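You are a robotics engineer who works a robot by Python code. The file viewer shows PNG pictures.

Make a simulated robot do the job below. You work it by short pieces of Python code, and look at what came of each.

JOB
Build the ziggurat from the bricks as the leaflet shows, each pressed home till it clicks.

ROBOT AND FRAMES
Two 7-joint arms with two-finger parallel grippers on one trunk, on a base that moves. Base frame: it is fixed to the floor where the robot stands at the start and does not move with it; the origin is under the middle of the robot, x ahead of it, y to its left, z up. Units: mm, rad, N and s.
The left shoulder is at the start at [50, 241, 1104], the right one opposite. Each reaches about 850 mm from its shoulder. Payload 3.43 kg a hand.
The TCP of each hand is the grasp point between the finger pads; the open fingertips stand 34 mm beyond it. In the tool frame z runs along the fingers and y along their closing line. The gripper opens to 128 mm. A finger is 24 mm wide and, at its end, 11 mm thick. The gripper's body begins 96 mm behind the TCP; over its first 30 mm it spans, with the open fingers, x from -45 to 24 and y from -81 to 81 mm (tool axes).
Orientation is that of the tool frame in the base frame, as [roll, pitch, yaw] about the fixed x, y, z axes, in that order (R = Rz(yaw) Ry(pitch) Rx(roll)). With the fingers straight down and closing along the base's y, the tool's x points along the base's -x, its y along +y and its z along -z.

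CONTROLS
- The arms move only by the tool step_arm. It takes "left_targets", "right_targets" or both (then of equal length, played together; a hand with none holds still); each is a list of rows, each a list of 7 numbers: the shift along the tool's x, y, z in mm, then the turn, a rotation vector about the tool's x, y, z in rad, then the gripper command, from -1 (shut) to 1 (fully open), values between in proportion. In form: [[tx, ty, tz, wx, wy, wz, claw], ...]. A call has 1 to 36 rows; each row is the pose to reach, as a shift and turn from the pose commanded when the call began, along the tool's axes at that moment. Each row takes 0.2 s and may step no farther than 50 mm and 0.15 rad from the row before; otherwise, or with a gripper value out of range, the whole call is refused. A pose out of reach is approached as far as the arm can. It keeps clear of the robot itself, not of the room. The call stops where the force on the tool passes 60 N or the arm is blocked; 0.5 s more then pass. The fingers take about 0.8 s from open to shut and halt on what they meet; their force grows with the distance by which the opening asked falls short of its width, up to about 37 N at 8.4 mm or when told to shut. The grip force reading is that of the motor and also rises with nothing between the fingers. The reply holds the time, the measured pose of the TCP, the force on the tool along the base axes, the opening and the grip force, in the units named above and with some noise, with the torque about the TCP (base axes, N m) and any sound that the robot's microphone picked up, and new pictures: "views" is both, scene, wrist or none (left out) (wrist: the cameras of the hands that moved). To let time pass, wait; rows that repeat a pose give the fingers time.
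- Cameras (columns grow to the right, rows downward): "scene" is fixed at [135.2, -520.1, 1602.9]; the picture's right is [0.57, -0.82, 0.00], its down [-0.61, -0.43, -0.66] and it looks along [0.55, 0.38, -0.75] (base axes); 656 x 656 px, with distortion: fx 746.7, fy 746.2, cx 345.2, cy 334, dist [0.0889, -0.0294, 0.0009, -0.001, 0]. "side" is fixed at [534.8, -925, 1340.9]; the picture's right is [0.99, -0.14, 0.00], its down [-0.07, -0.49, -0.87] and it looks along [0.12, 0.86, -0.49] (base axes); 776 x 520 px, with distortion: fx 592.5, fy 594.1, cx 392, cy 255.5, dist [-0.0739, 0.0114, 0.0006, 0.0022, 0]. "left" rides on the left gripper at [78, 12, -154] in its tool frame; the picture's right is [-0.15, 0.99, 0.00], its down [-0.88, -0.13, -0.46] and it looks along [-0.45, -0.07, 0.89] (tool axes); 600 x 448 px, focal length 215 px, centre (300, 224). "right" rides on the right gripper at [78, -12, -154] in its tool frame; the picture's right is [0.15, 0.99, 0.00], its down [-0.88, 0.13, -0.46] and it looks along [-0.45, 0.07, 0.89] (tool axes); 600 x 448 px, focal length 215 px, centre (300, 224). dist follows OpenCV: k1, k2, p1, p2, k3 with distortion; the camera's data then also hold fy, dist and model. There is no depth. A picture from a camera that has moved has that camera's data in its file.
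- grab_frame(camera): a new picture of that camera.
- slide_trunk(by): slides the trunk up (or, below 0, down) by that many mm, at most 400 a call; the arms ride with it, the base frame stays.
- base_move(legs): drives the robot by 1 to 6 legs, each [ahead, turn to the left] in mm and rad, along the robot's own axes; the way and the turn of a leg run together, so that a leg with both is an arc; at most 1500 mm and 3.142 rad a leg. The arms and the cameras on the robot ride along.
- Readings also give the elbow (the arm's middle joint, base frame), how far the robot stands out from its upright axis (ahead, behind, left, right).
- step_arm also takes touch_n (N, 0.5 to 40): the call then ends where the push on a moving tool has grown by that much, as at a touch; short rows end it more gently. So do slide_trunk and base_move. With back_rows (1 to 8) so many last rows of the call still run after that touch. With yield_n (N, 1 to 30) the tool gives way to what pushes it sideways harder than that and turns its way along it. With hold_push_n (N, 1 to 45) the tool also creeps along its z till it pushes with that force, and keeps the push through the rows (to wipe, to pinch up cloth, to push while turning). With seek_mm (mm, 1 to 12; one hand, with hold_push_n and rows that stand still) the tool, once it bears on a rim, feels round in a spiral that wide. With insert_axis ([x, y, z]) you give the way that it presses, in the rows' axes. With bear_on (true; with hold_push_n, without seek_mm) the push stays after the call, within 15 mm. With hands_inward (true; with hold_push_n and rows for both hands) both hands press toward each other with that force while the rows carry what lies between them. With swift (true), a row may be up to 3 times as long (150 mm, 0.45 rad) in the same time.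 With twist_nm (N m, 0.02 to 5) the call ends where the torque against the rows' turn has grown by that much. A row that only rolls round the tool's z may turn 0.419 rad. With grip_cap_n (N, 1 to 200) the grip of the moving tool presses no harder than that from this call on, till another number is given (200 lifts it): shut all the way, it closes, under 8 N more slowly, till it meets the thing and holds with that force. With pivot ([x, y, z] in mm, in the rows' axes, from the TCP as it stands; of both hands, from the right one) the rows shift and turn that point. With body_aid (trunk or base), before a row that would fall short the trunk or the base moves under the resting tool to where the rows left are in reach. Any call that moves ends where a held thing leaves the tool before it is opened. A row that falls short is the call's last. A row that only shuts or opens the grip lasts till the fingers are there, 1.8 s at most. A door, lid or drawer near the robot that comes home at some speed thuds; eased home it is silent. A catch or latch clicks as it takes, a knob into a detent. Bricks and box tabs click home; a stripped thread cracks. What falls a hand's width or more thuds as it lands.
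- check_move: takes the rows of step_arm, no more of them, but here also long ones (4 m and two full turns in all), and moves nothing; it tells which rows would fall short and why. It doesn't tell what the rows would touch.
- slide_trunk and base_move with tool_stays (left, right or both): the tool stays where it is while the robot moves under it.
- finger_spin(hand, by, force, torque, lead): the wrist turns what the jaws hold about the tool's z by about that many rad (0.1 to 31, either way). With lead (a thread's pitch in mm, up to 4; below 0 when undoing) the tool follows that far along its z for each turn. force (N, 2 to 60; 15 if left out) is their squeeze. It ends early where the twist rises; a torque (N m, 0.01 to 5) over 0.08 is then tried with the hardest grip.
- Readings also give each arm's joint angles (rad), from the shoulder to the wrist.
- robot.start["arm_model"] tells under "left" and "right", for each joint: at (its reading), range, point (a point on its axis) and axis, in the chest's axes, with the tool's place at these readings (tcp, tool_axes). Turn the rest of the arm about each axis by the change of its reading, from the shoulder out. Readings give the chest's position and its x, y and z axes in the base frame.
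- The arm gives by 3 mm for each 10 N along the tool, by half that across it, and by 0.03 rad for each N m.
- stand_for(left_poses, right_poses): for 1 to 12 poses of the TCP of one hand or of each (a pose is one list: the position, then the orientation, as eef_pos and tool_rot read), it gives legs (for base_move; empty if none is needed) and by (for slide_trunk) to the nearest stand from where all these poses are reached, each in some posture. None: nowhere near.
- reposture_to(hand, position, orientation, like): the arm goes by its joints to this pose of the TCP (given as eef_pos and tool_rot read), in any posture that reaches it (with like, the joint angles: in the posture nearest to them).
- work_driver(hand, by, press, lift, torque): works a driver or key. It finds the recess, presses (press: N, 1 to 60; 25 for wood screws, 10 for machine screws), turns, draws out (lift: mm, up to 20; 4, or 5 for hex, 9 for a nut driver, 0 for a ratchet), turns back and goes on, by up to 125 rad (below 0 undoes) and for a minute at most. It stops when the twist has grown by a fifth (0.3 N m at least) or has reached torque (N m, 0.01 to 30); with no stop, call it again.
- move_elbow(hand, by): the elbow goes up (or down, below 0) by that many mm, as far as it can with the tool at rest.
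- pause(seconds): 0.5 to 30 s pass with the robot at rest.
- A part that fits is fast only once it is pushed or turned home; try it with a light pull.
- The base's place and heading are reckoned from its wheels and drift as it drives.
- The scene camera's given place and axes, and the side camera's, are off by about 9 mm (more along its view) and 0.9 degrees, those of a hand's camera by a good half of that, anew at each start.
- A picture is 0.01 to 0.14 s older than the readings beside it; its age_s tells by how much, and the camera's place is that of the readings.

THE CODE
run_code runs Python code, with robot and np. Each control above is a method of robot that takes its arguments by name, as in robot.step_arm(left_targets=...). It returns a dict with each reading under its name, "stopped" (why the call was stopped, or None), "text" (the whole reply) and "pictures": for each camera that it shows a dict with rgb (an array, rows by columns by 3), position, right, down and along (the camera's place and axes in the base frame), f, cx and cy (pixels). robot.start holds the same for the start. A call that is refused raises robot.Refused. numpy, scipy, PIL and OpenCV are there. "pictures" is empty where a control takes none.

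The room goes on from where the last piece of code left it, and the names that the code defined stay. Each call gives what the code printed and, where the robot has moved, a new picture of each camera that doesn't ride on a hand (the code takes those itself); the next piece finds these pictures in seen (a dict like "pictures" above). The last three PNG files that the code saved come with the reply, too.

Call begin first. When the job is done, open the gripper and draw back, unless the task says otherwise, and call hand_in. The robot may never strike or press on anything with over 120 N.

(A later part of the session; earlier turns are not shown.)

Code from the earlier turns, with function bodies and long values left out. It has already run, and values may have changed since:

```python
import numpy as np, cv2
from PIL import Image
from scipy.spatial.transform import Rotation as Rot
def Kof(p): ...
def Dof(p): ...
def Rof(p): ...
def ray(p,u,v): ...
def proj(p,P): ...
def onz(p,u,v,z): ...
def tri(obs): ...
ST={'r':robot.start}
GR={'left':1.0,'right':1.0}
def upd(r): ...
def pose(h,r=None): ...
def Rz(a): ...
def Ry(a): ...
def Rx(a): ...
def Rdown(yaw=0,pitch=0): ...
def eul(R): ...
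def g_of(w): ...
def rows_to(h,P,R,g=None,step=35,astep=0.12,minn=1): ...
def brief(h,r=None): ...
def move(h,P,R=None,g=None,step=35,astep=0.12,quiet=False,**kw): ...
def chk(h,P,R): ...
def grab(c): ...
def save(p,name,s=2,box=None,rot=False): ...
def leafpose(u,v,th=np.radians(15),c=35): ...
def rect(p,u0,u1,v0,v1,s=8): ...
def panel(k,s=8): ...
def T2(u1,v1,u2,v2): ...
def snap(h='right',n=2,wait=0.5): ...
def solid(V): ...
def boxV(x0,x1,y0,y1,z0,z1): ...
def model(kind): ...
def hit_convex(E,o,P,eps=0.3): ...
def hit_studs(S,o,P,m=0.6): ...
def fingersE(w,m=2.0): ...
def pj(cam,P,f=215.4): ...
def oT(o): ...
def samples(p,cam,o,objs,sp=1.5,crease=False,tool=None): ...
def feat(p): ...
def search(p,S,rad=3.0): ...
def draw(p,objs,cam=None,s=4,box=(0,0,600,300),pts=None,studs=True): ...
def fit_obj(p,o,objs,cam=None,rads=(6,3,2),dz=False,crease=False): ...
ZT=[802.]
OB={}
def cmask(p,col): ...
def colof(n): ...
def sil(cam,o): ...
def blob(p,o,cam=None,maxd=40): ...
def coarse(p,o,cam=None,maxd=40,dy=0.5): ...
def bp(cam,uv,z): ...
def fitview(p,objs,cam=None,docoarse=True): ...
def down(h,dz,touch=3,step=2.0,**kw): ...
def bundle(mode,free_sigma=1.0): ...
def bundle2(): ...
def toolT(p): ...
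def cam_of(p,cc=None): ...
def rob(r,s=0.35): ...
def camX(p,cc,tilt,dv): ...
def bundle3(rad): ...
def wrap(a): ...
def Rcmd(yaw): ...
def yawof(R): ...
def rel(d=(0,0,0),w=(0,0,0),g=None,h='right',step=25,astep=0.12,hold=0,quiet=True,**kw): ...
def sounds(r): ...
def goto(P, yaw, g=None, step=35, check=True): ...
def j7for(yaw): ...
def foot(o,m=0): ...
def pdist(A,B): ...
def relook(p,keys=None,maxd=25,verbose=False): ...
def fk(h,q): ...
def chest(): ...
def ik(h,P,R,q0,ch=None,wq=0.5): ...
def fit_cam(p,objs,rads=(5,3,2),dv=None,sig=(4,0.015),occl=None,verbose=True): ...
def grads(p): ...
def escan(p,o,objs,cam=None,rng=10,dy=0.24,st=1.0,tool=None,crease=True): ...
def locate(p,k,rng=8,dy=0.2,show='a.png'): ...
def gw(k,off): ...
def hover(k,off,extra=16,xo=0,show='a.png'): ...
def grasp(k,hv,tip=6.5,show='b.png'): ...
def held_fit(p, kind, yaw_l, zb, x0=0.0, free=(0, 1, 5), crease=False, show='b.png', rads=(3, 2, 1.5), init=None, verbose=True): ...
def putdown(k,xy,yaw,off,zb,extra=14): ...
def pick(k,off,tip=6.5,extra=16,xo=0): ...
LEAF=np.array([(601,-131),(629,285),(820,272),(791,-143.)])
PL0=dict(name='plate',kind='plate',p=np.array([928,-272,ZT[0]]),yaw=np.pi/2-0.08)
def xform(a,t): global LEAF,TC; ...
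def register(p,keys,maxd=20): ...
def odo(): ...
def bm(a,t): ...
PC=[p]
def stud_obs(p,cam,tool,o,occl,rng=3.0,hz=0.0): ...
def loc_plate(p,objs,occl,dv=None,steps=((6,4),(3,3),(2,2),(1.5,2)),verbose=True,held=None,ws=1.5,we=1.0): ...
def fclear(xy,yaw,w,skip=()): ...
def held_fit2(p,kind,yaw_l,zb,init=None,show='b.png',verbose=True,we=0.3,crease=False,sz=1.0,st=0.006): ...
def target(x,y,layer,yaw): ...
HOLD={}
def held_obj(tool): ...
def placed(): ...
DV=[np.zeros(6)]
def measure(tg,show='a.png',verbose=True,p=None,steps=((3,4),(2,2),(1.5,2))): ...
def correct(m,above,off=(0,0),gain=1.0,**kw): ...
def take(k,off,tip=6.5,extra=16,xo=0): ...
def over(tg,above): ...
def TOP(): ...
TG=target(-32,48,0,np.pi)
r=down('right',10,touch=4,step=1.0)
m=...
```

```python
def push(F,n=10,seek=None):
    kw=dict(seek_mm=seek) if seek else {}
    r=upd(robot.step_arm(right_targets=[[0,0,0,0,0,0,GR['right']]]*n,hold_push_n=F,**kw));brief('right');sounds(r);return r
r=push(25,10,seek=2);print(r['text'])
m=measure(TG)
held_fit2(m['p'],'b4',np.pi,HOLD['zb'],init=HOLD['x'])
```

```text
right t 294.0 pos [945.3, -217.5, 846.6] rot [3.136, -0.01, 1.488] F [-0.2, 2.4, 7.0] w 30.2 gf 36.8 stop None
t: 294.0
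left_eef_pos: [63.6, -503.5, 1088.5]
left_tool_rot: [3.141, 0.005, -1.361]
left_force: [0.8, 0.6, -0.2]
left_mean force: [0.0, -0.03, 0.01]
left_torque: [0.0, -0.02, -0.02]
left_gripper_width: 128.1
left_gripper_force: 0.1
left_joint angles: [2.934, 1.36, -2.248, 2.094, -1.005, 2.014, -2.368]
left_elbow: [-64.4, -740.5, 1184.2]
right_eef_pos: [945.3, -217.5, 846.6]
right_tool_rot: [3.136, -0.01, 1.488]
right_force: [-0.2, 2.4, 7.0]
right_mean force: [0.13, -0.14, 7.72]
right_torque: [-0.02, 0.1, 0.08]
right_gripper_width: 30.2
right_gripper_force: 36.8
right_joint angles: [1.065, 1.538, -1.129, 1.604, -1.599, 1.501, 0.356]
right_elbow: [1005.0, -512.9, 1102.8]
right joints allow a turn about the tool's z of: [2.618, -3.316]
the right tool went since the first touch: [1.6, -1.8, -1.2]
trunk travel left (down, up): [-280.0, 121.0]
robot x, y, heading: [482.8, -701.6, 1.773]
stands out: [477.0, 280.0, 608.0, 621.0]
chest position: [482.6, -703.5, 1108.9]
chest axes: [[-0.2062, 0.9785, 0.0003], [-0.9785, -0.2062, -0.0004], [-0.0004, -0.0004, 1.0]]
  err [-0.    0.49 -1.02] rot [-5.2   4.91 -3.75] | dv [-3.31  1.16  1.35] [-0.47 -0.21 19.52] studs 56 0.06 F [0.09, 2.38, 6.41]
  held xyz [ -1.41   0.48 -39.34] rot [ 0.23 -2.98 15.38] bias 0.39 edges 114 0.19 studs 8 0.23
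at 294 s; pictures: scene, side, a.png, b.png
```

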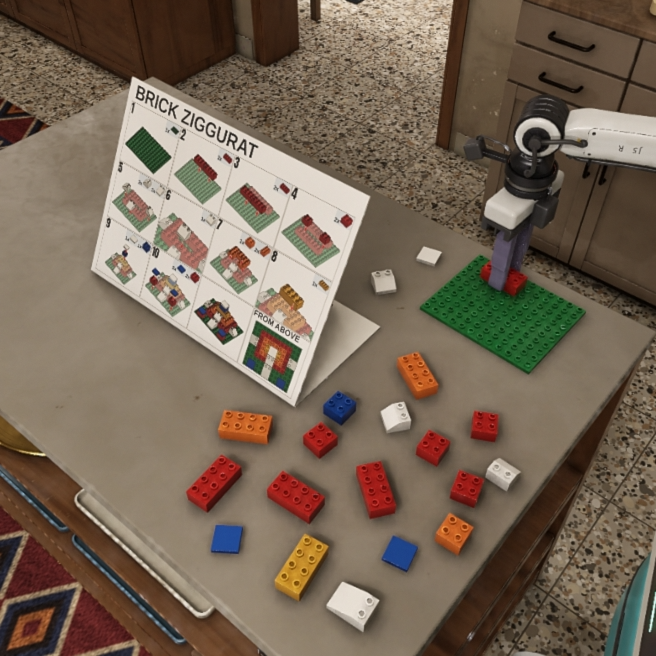

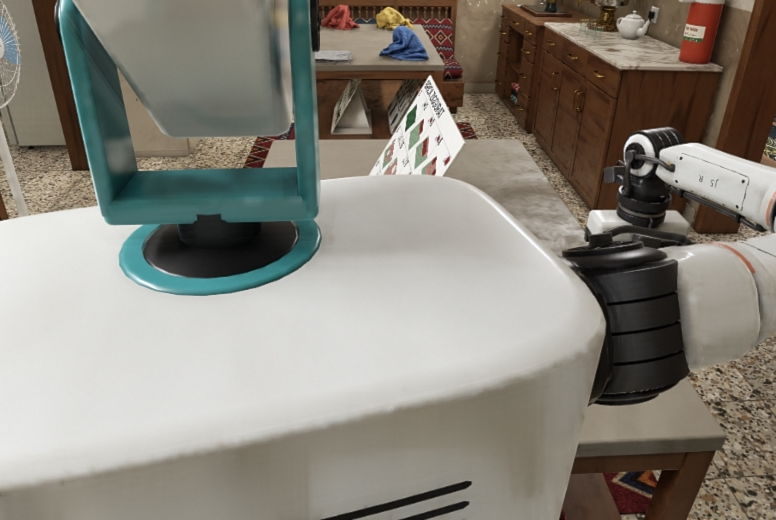

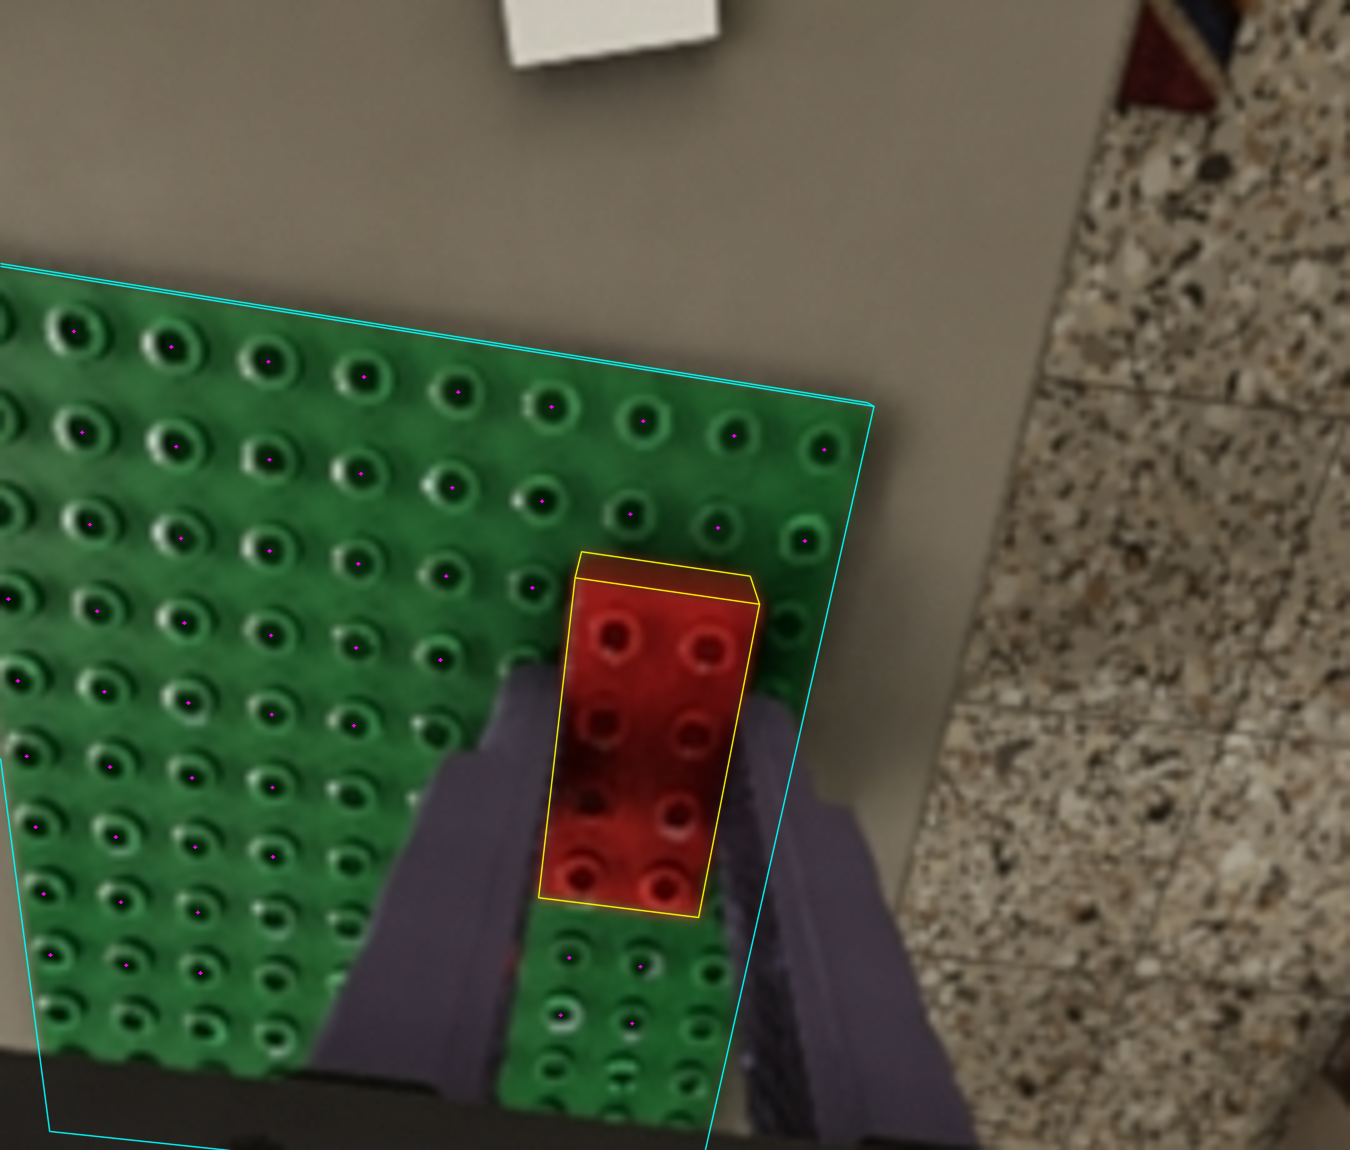

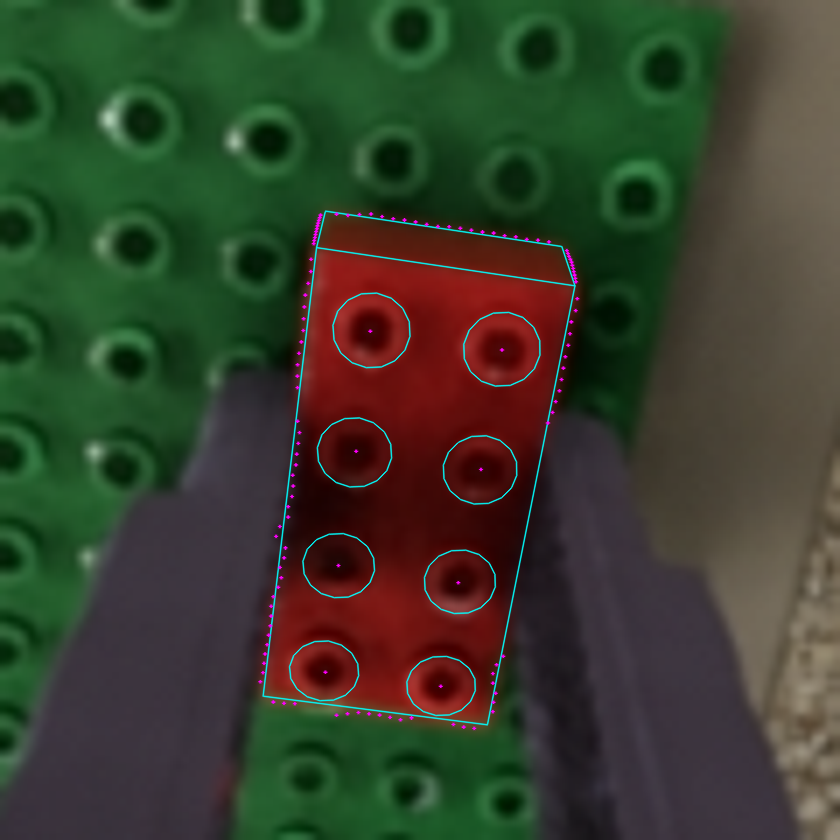

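```python
r=push(25,10);print([l for l in r['text'].split('\n') if not l.startswith('left')])
m=measure(TG)
```

```text
right t 296.6 pos [945.5, -219.3, 847.2] rot [3.138, -0.016, 1.491] F [-0.9, 0.3, 26.0] w 30.2 gf 37.0 stop None
['t: 296.6', 'right_eef_pos: [945.5, -219.3, 847.2]', 'right_tool_rot: [3.138, -0.016, 1.491]', 'right_force: [-0.9, 0.3, 26.0]', 'right_mean force: [0.26, 0.62, 22.46]', 'right_torque: [-0.16, 0.14, -0.14]', 'right_gripper_width: 30.2', 'right_gripper_force: 37.0', 'right_joint angles: [1.054, 1.541, -1.131, 1.604, -1.595, 1.484, 0.347]', 'right_elbow: [1003.3, -512.6, 1102.9]', "right joints allow a turn about the tool's z of: [2.618, -3.316]", 'trunk travel left (down, up): [-280.0, 121.0]', 'robot x, y, heading: [482.8, -701.6, 1.773]', 'stands out: [475.0, 280.0, 610.0, 621.0]', 'chest position: [481.7, -704.1, 1109.7]', 'chest axes: [[-0.2062, 0.9785, 0.0016], [-0.9785, -0.2062, -0.0023], [-0.0019, -0.002, 1.0]]']
  err [0.   0.48 0.48] rot [-13.04   2.48  -7.7 ] | dv [-3.41  2.45 -0.77] [ 1.25  0.58 20.47] studs 57 0.05 F [0.38, 0.7, 25.34]
at 297 s; pictures: scene, side, a.png
```

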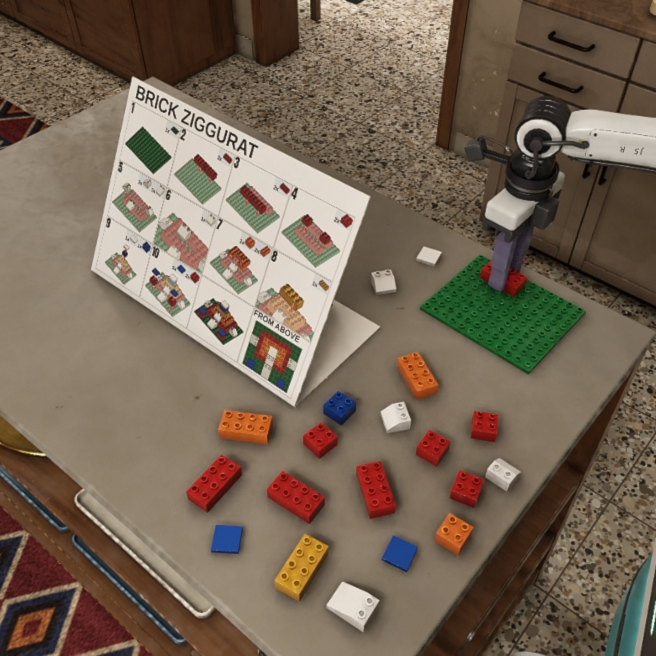

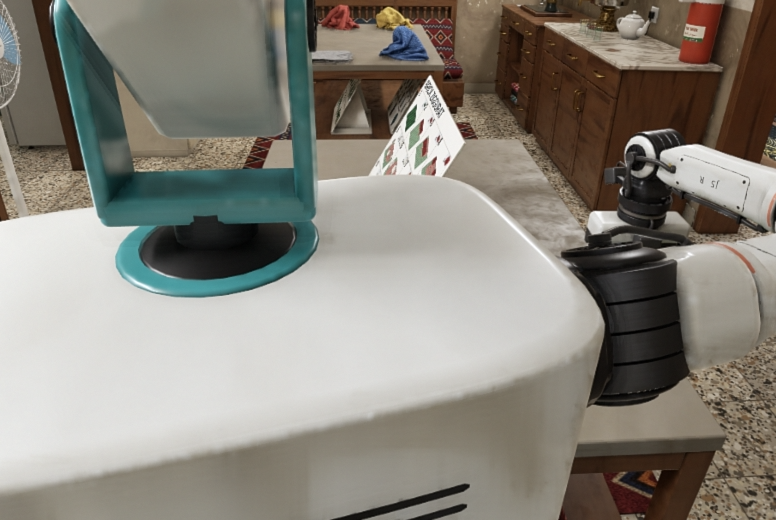

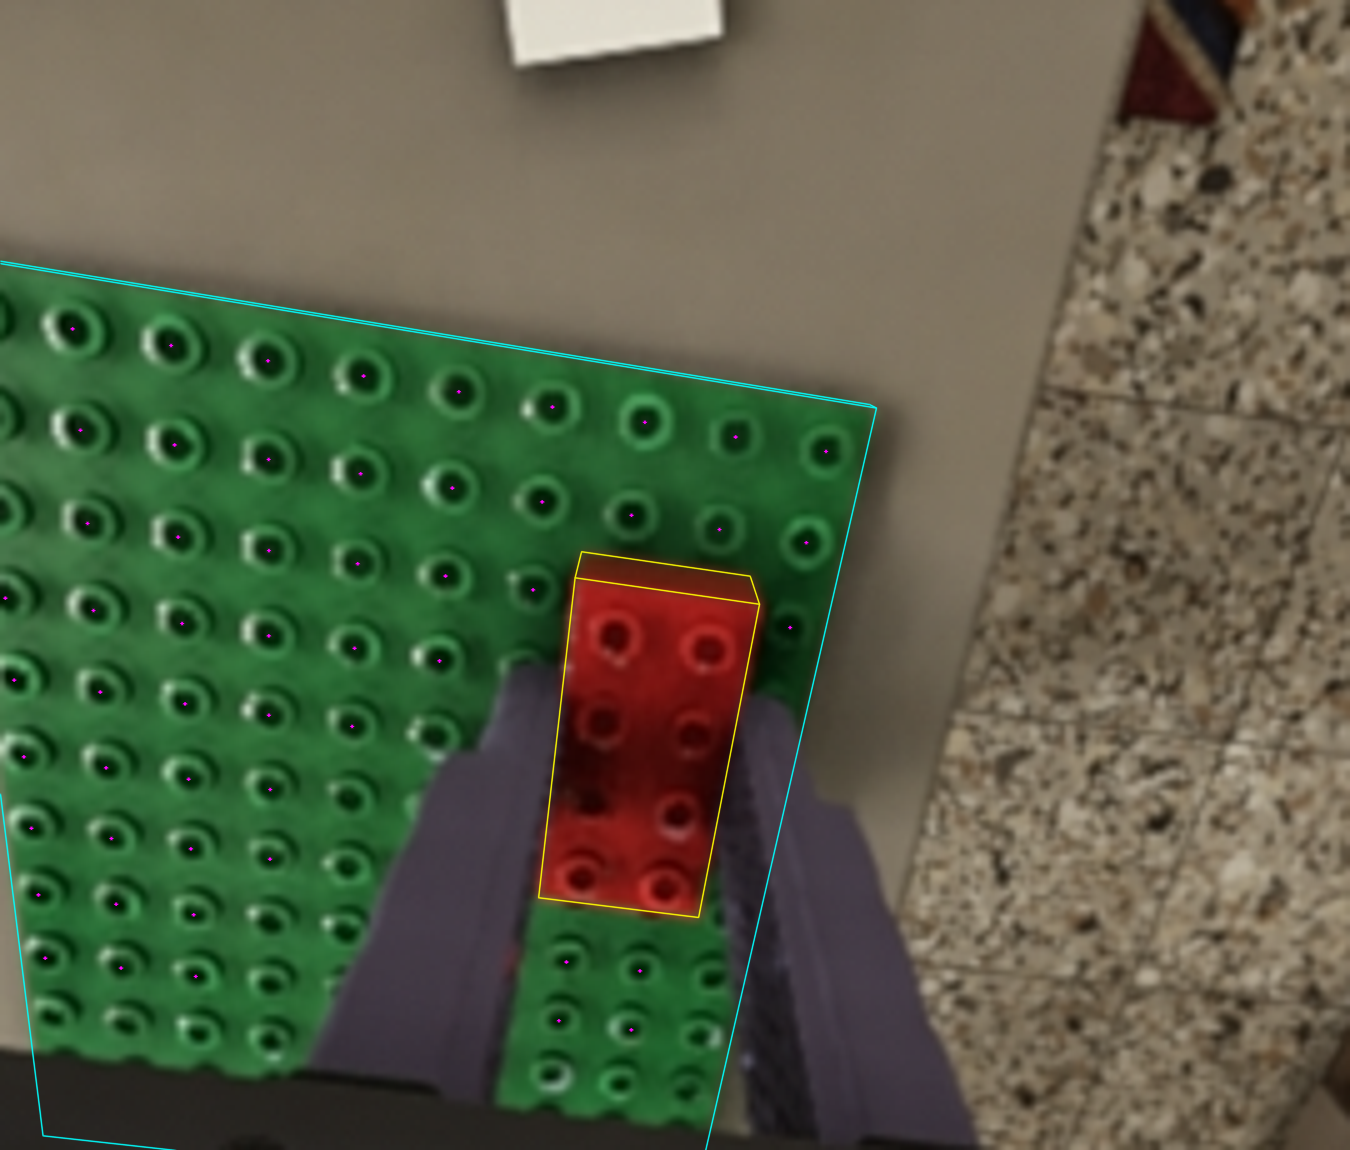

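```python
held_fit2(m['p'],'b4',np.pi,HOLD['zb'],init=HOLD['x'],show=None,sz=3)
r=push(38,10);print([l for l in r['text'].split('\n') if not l.startswith('left')][-6:])
m=measure(TG)
held_fit2(m['p'],'b4',np.pi,HOLD['zb'],init=HOLD['x'],sz=3)
```

```text
held xyz [ -1.39   0.54 -39.4 ] rot [ 1.27 -2.31 13.57] bias 0.35 edges 116 0.16 studs 8 0.28
right t 299.3 pos [944.7, -218.6, 845.2] rot [3.138, -0.015, 1.492] F [1.3, 0.2, 38.6] w 30.2 gf 36.8 stop None
  >> heard: click
['trunk travel left (down, up): [-280.0, 121.0]', 'robot x, y, heading: [482.8, -701.6, 1.773]', 'stands out: [476.0, 280.0, 611.0, 621.0]', 'chest position: [480.1, -706.4, 1109.9]', 'chest axes: [[-0.2062, 0.9785, 0.0024], [-0.9785, -0.2062, -0.0034], [-0.0028, -0.0031, 1.0]]', 'heard: click']
  err [-0.03  0.33  1.21] rot [-11.1    2.37  -9.97] | dv [-2.57  1.98  0.5 ] [ 0.3   0.62 21.74] studs 57 0.04 F [1.46, -0.44, 38.37]
  held xyz [ -2.2    0.49 -37.84] rot [ 2.42 -3.48 11.38] bias 0.09 edges 115 0.32 studs 8 0.32
at 300 s; pictures: scene, side, a.png, b.png
```

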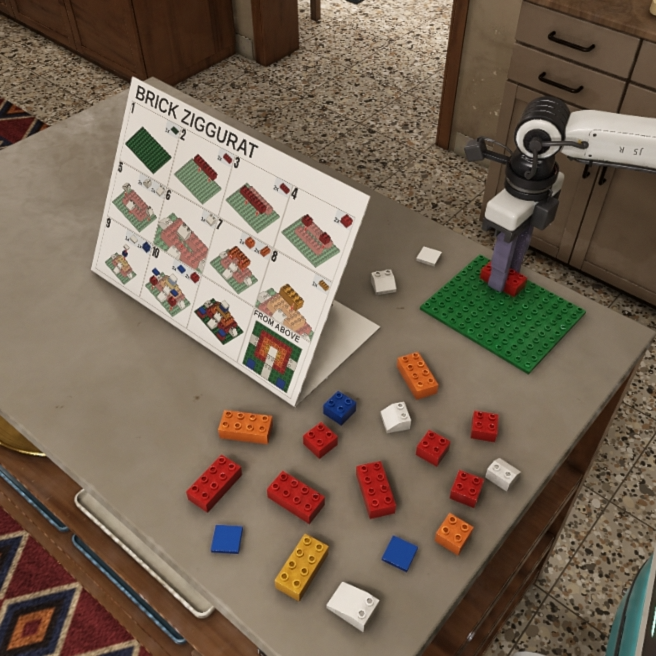

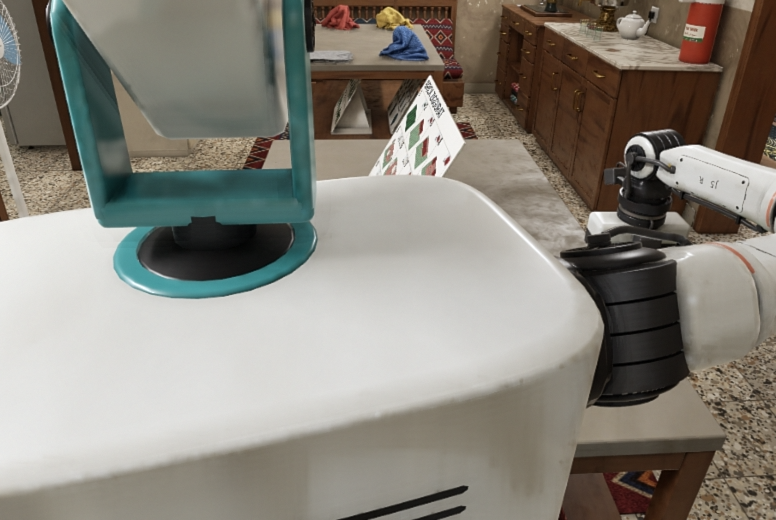

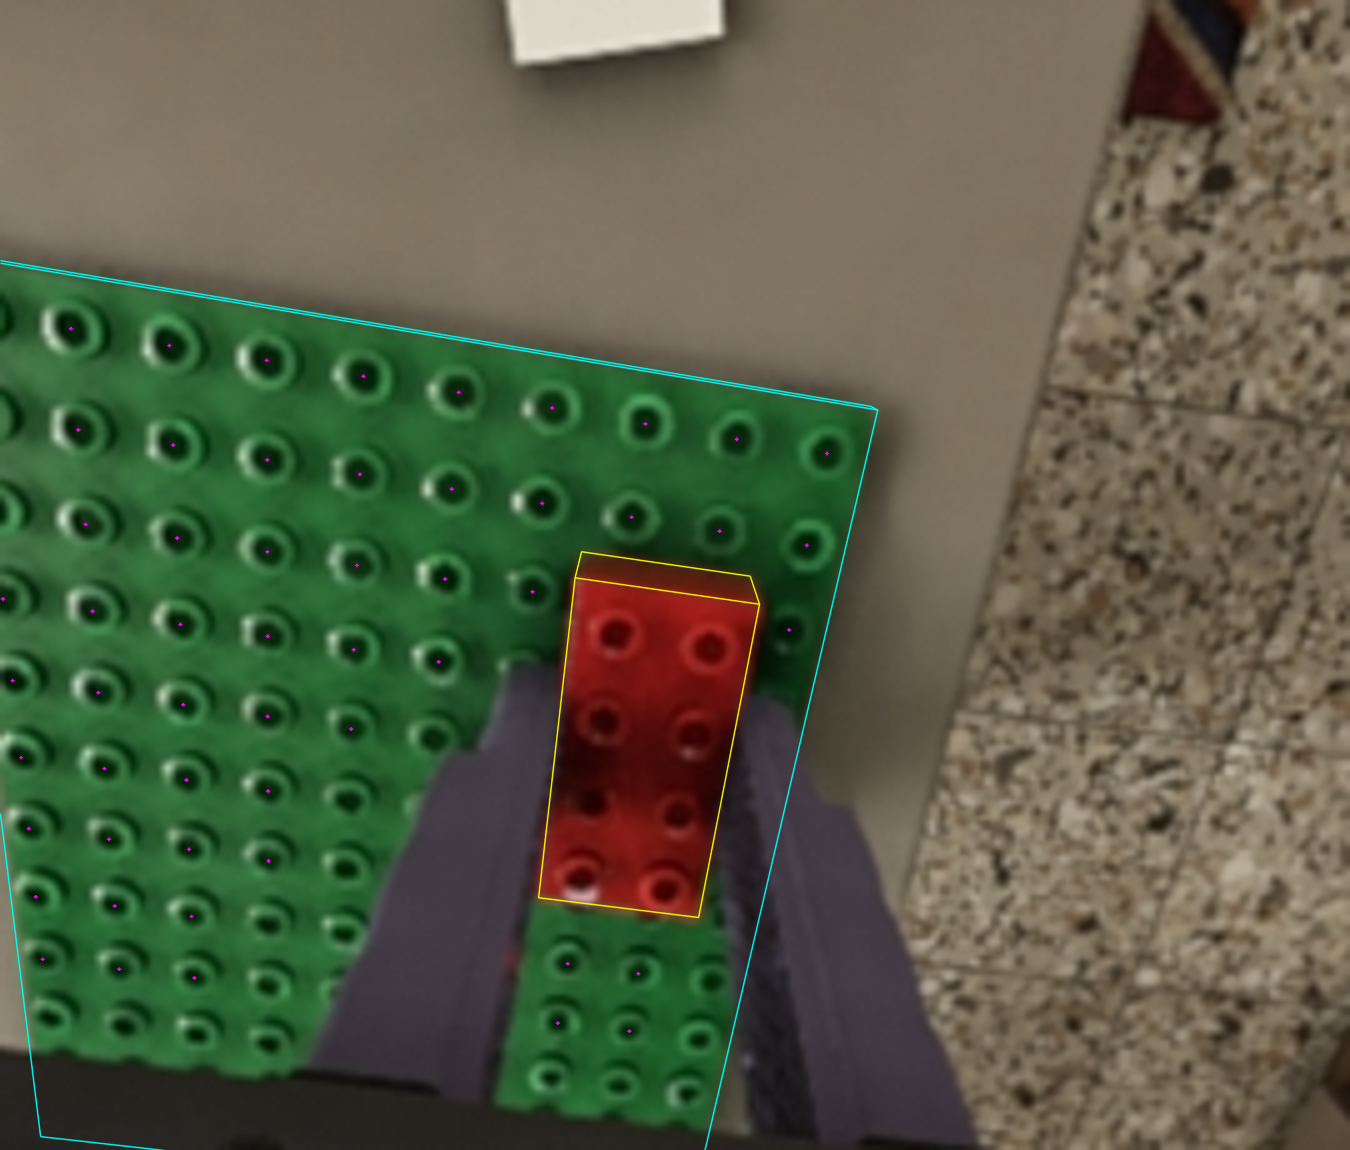

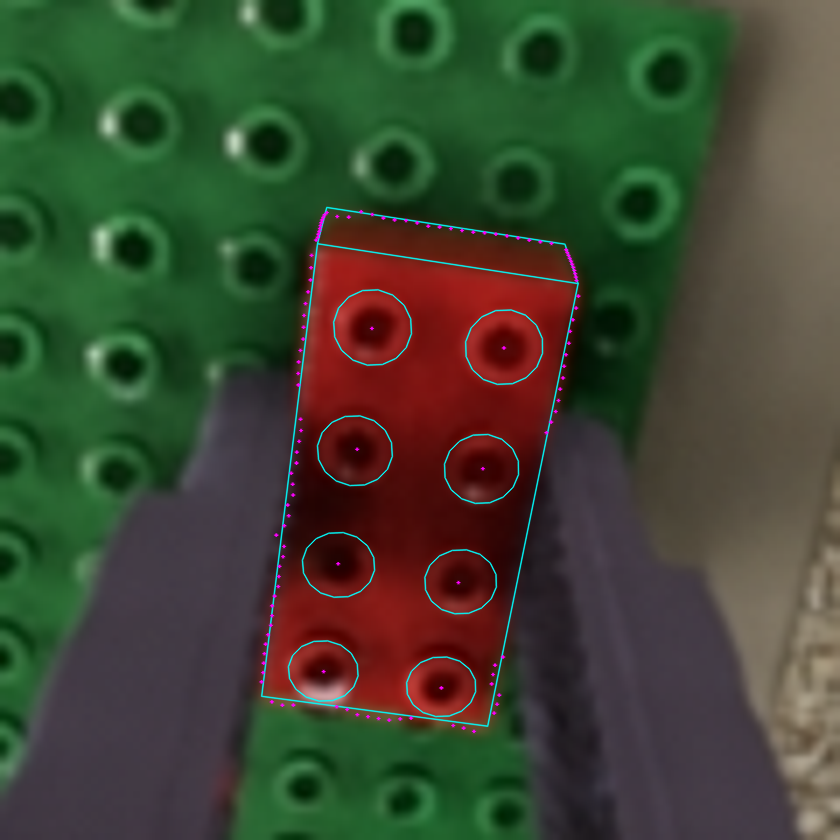

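```python
src10=r'''
def absorb(m):
    # move the plate's map pose so that the reading agrees with the picture again
    dv=m['dv'];P=m['p']['P'];R=Rz(-dv[5])
    for o in [PL0]+placed():
        z=o['p'][2];o['p']=P+R@(o['p']-P-dv[:3]);o['p'][2]=z;o['yaw']-=dv[5]
    DV[0]=np.r_[0,0,dv[2],dv[3],dv[4],0]
def seat_check(m,keys):
    p,cam,tool=m['p'],m['cam'],m['tool']
    for k in keys:
        o=OB[k];T=stud_obs(p,cam,tool,o,[PL0]+placed(),2.5)
        if T is None: print('  seat',k,'no studs seen');continue
        t,R=oT(o);W=T['PL']@R.T+t;d=np.array([bp(cam,u,w[2])-w for u,w in zip(T['uv'],W)])[:,:2]
        v=(W[:,:2]-cam[0][:2])/(cam[0][2]-W[:,2:3]);h=(d*v).sum()/(v*v).sum()
        print('  seat',k,'studs',len(W),'shift',d.mean(0),'max',np.abs(d).max().round(2),'as height',round(h,2))
def release(tg,extra=9,lift=30):
    k=HOLD['k'];push(2,8)
    rel(g=g_of(HOLD['w']+extra),hold=4)
    o=OB[k];o.update(p=tg[0].copy(),yaw=tg[1],placed=True,held=False);HOLD.clear()
    rel([0,0,lift],step=10)
    m=measure(None,show=None,steps=((5,5),(3,3),(1.5,2)));seat_check(m,[k])
    Image.fromarray(draw(m['p'],[PL0]+placed(),cam=m['cam'],s=5,box=(170,60,440,290),studs=False)).save('a.png')
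    print('  plate dv',m['dv'][:3],m['dv'][3:]*1000);absorb(m);return m
'''
exec(src10)
m=release(TG)
```

```text
right t 301.8 pos [945.1, -218.5, 845.7] rot [3.137, -0.012, 1.497] F [0.3, 1.1, 3.0] w 30.2 gf 36.6 stop None
  seat R4d studs 8 shift [0.01 0.05] max 0.27 as height -0.08
  plate dv [-3.39  2.72  0.9 ] [ 2.53  1.78 15.57]
at 305 s; pictures: scene, side, a.png
```

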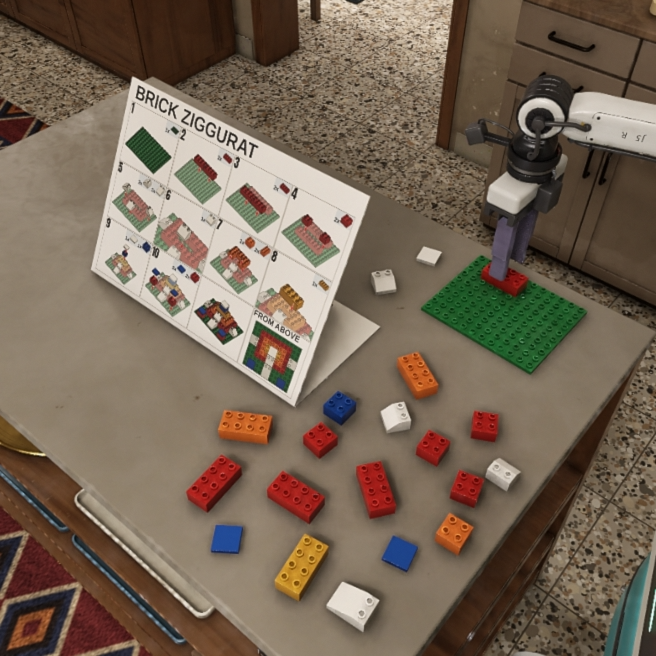

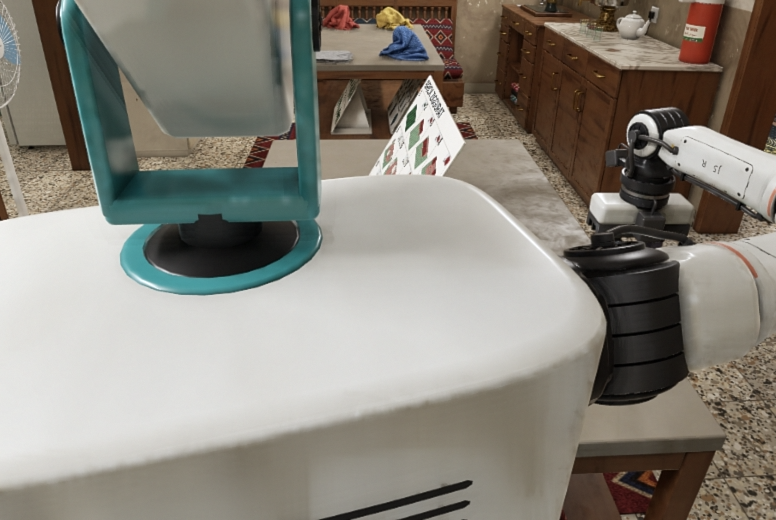

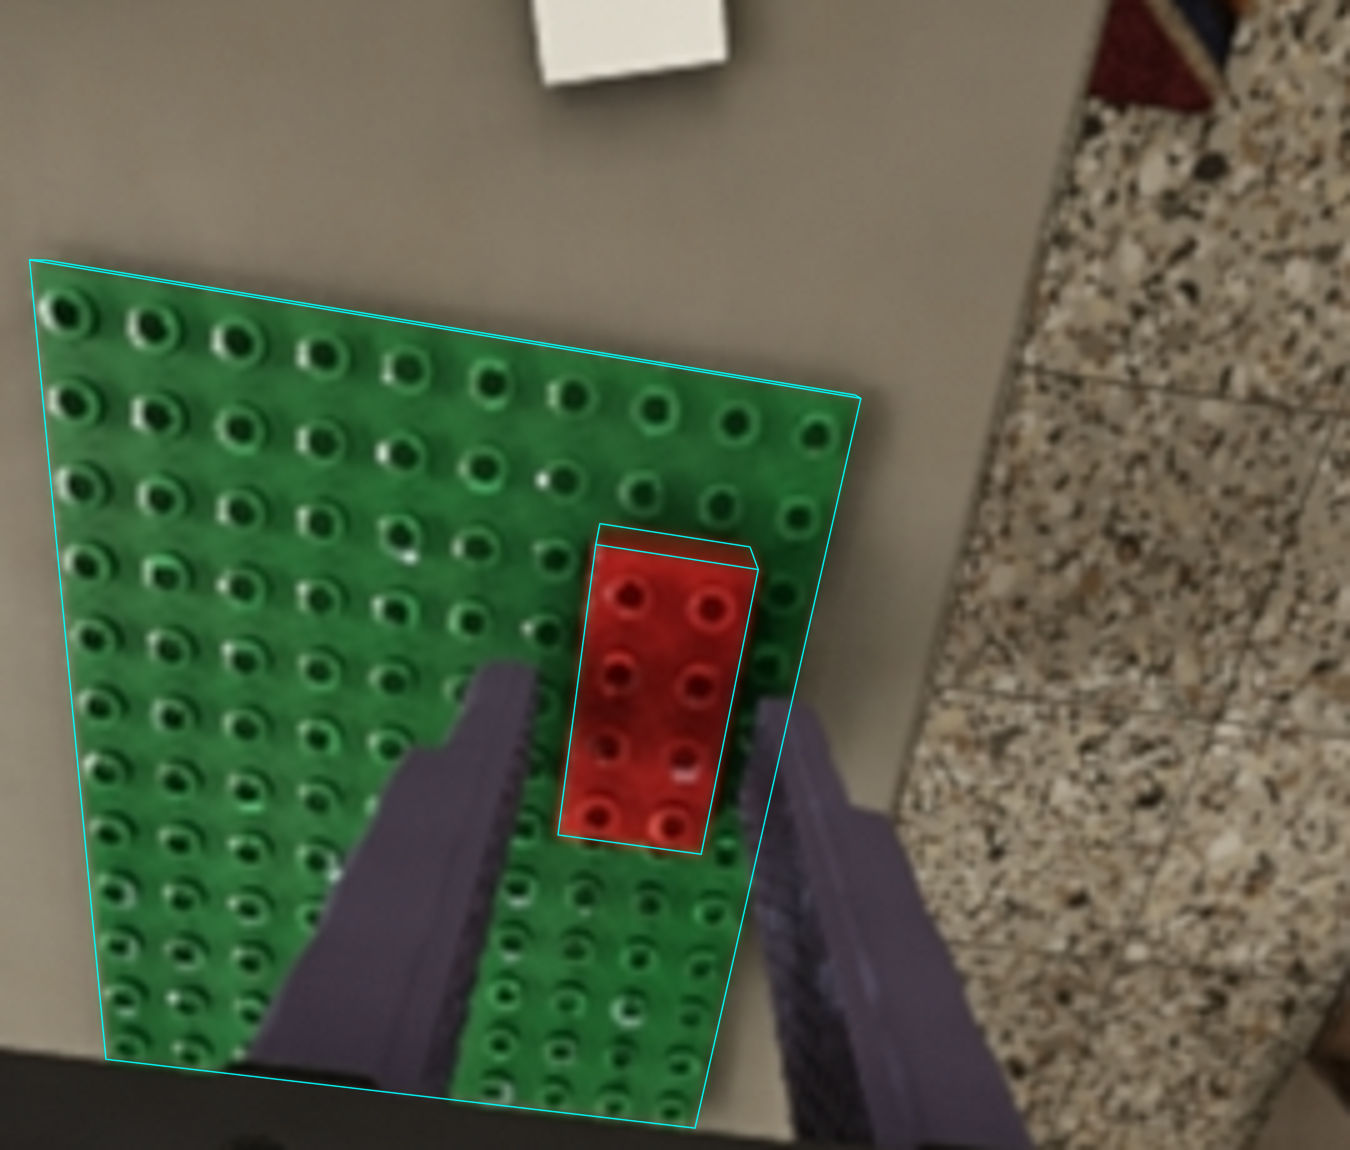

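```python
print(LEAF,bp(cam_of(PC[2]),np.array([820/2+60,(648-580)/2]),ZT[0]+2))
src11=r'''
HP=np.array([(x,y,z) for x in(-48,0,30) for y in(-98,-50,0,50,98) for z in(-96,-130,-165)]+[(x,y,z) for x in(70,110) for y in(-35,12) for z in(-135,-200)]
  +[(60*np.cos(a),60*np.sin(a),z) for a in np.arange(0,6.28,0.5) for z in(-190,-240)]+[(x,y,z) for x in(-12,12) for y in(-52,52) for z in(-50,-10)],float)
def leafclear(P,yaw):
    A=np.r_[LEAF[0],ZT[0]];u=np.r_[LEAF[1]-LEAF[0],0];Lu=np.linalg.norm(u);u/=Lu
    n=np.array([u[1],-u[0],0]);v=n*0.52+np.array([0,0,0.854])
    Q=HP@Rdown(yaw).T+P-A;a=np.clip(Q@u,0,Lu);b=np.clip(Q@v,0,305)
    return np.linalg.norm(Q-a[:,None]*u-b[:,None]*v,axis=1).min()
def dyaw_to(yaw):
    y0=yawof(pose('right')[1]);j7=ST['r']['right_joint angles'][6];return y0,j7
def az(P):
    c,C=chest();s=c+C@np.array([50,-241,0]);return np.arctan2(P[1]-s[1],P[0]-s[0]),np.hypot(P[0]-s[0],P[1]-s[1])
def fore(P):
    a,d=az(P);return a+np.arccos(min(d/611,1))
def j7pred(P,yaw):
    p0,R0=pose('right');return ST['r']['right_joint angles'][6]-wrap(yaw-yawof(R0))+(fore(P)-fore(p0))
def goto(P,yaw,g=None,step=35,minclear=18):
    h='right';p0,R0=pose(h);y0=yawof(R0);P=np.array(P,float)
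    dy=wrap(yaw-y0);j=j7pred(P,yaw)
    if abs(j)>2.85 and abs(j-2*np.pi*np.sign(j))<abs(j): dy+=2*np.pi*np.sign(j)
    c=min(leafclear(p0+(P-p0)*s,y0+dy*s) for s in np.linspace(0.05,1,25))
    if c<minclear: print('LEAF',c,P,yaw);raise RuntimeError('leaflet')
    n=int(np.ceil(max(abs(dy)/2.8,1e-6)))
    for i in range(1,n+1):
        Pi=p0+(P-p0)*i/n;Ri=Rcmd(y0+dy*i/n)
        t=chk(h,Pi,Ri)
        if 'every row' not in t: print('CHECK',Pi,t);raise RuntimeError('reach')
        r=move(h,Pi,Ri,g=g,step=step,quiet=True);sounds(r)
        if r['stopped']: raise RuntimeError('stopped')
    return r
def ZS(): return max(900,ZT[0]+34+10+TOP()+18)
def travel(xy,yaw,g=None,z=None):
    z=z or ZS();p0,R0=pose('right')
    if p0[2]<z-3: rel([0,0,z-p0[2]]);p0,R0=pose('right')
    if (p0[0]-660)*(xy[0]-660)<0 and max(p0[1],xy[1])>-260 and min(p0[0],xy[0])<640:
        f=(660-p0[0])/(xy[0]-p0[0])
        if p0[1]+f*(xy[1]-p0[1])>-270:
            goto([660,-290,z],yaw if abs(wrap(j7pred([660,-290],yaw)))<2.7 else yawof(R0),g=g)
    goto([xy[0],xy[1],z],yaw,g=g)
def hover(k,off,extra=16,xo=0,show='a.png'):
    o=OB[k];w=gw(k,off)+extra
    travel(o['p'][:2],o['yaw']+off,g=g_of(w))
    p=snap()
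    if not locate(p,k,rng=12,show=show): raise RuntimeError('not found')
    yaw=o['yaw']+off
    goto([*(o['p'][:2]+xo*np.array([np.cos(yaw),np.sin(yaw)])),ZT[0]+34+36],yaw)
    for it in range(3):
        p=snap()
        if not locate(p,k,rng=5,dy=0.08,show=show): raise RuntimeError('not found')
        P,R=toolT(p);yaw=o['yaw']+off
        d=np.r_[o['p'][:2]+xo*np.array([np.cos(yaw),np.sin(yaw)])-P[:2],0];dyaw=wrap(yaw-yawof(R)-0.014)
        if np.linalg.norm(d)<1.5 and abs(dyaw)<0.02: break
        rel(d,[0,0,dyaw]);d=d*0;dyaw=0
    relook(p,[n for n in OB if n!=k]);c=fclear(o['p'],yaw,w,skip=(k,));print('  finger clearance',round(c,1))
    if c<3: raise RuntimeError('no finger room')
    return p,d,dyaw
def opts(k):
    o=OB[k]
    for i in range(4):
        off=i*np.pi/2;y=o['yaw']+off
        print(k,'off',i,'yaw',round(wrap(y),2),'fing',round(fclear(o['p'],y,gw(k,off)+16,skip=(k,)),1),'leaf',round(leafclear(np.r_[o['p'][:2],840],y),0),round(leafclear(np.r_[o['p'][:2],ZS()],y),0),'j7',round(wrap(j7pred(o['p'],y)),2),'reach',round(az(o['p'])[1]))
def fine(m,above,off=np.zeros(2),gain=0.75,**kw):
    P,R=m['tool'];w=np.where(np.abs(m['w'])>0.008,m['w']*0.7,0);dR=Rot.from_rotvec(w).as_matrix()
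    e=m['d']+np.r_[off,above];e=np.where(np.abs(e)>2,e,e*gain)
    return rel(e+(dR-np.eye(3))@(P-m['h']['p']),w,**kw)
def approach(tg,away=(0,0),high=None):
    a=Rz(PL0['yaw'])[:2,:2]@np.array(away,float);high=high or (30 if np.any(a) else 14)
    yaw=tg[1]+HOLD['off']-HOLD['x'][5];P=tg[0]+[0,0,high]-Rz(yaw)@HOLD['x'][:3]+np.r_[2*a,0]
    travel(P[:2],yaw,z=max(ZS(),P[2]+10))
    m=measure(tg,steps=((6,6),(3,3),(1.5,2)),show=None)
    correct(m,high,2*a);m=measure(tg,show=None)
    for i in range(3):
        if np.linalg.norm(m['d'][:2]+2*a)<1.0 and np.abs(m['w']).max()<0.012: break
        fine(m,high,2*a);m=measure(tg,show=None)
    r=rel([0,0,m['d'][2]+7],step=2.5,touch_n=4);m=measure(tg,show=None)
    if r['stopped'] and m['d'][2]<-8: raise RuntimeError('touched high')
    for i in range(5):
        if np.linalg.norm(m['d'][:2]+0.3*a)<0.55 and np.abs(m['w']).max()<0.012: break
        fine(m,6,0.3*a);m=measure(tg,show=None)
    return m
def clicked(r): return 'click' in r['text']
def seat(tg,F=40):
    for i in range(4):
        r=push(6,8);m=measure(tg,show=None)
        if clicked(r): return True
        if m['d'][2]>-2.4 and np.linalg.norm(m['d'][:2])<1.0: break
        rel([0,0,2.5]);m=measure(tg,show=None);fine(m,4.5,gain=0.8);m=measure(tg,show=None)
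    else: raise RuntimeError('not engaged')
    r=push(F,12);c=clicked(r);m=measure(tg)
    return c
'''
exec(src11)
opts('R4c');opts('R4a');opts('R4b')
```

```text
[[ 558.06 -116.43]
 [ 567.65  300.4 ]
 [ 759.04  295.85]
 [ 748.4  -120.02]] [ 752.35 -115.66  801.3 ]
R4c off 0 yaw 0.91 fing 28.2 leaf 143.0 162.0 j7 -0.97 reach 378
R4c off 1 yaw 2.48 fing 8.9 leaf 96.0 115.0 j7 -2.54 reach 378
R4c off 2 yaw -2.23 fing 28.2 leaf 97.0 118.0 j7 2.17 reach 378
R4c off 3 yaw -0.66 fing 8.9 leaf 95.0 115.0 j7 0.6 reach 378
R4a off 0 yaw 1.63 fing 27.1 leaf 88.0 117.0 j7 -1.87 reach 474
R4a off 1 yaw -3.08 fing 22.8 leaf 101.0 129.0 j7 2.85 reach 474
R4a off 2 yaw -1.51 fing 27.1 leaf 95.0 122.0 j7 1.28 reach 474
R4a off 3 yaw 0.06 fing 22.8 leaf 116.0 145.0 j7 -0.29 reach 474
R4b off 0 yaw 0.06 fing 26.0 leaf 150.0 178.0 j7 -0.65 reach 574
R4b off 1 yaw 1.63 fing 18.5 leaf 109.0 140.0 j7 -2.22 reach 574
R4b off 2 yaw -3.09 fing 26.0 leaf 124.0 155.0 j7 2.5 reach 574
R4b off 3 yaw -1.51 fing 18.5 leaf 109.0 140.0 j7 0.93 reach 574
at 305 s; pictures: none, as the robot has not moved
```

```python
take('R4c',0,tip=8.5)
TG=target(32,48,0,0)
m=approach(TG,away=(1,0));m=measure(TG,p=m['p'])
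```

```text
R4c at [ 522.74 -269.94] yaw 0.9 moved 6.7 score 0.26 inl 1.0 bias -0.22
R4c at [ 522.96 -270.02] yaw 0.901 moved 0.2 score 0.26 inl 1.0 bias -0.16
  finger clearance 28.0
right t 317.0 pos [524.1, -271.5, 842.5] rot [-3.141, 0.003, -2.254] F [0.6, 0.3, 0.2] w 30.2 gf 36.9 stop None
  held xyz [  0.6    0.79 -41.78] rot [-1.46 -6.43  7.01] bias -0.32 edges 116 0.28 studs 8 0.63
  zb -43.2 w 30.2
  err [ -0.56   3.1  -51.55] rot [ 3.51  1.8  -1.7 ] | dv [ 0.67  0.06 -1.17] [1.22 3.49 0.74] studs 92 0.06 F [-0.3, 0.04, -0.03]
  err [  0.04   1.5  -30.36] rot [ 1.01 -2.85 -1.88] | dv [ 0.46 -0.25 -0.76] [-0.56  4.42 -0.08] studs 90 0.06 F [-0.22, 0.17, 0.25]
  err [-0.93  0.57 -5.93] rot [ 0.55 -2.42 -1.97] | dv [-0.28 -0.24  1.32] [-0.1   4.    0.01] studs 91 0.06 F [-0.18, -0.01, 0.16]
  err [-0.27  1.16 -7.19] rot [ 1.41 -2.26 -1.73] | dv [ 1.05 -0.7   0.07] [-0.96  3.83 -0.22] studs 90 0.06 F [-0.09, 0.06, -0.15]
  err [ 0.41  0.45 -5.91] rot [ 1.24 -3.49 -1.92] | dv [ 0.72 -0.49 -0.51] [ 2.    1.87 -0.07] studs 87 0.05 F [-0.39, -0.11, -0.4]
  err [ 0.41  0.45 -5.91] rot [ 1.24 -3.49 -1.91] | dv [ 0.72 -0.49 -0.51] [ 2.    1.87 -0.07] studs 87 0.05 F [-0.39, -0.11, -0.4]
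at 331 s; pictures: scene, side, b.png, a.png
```

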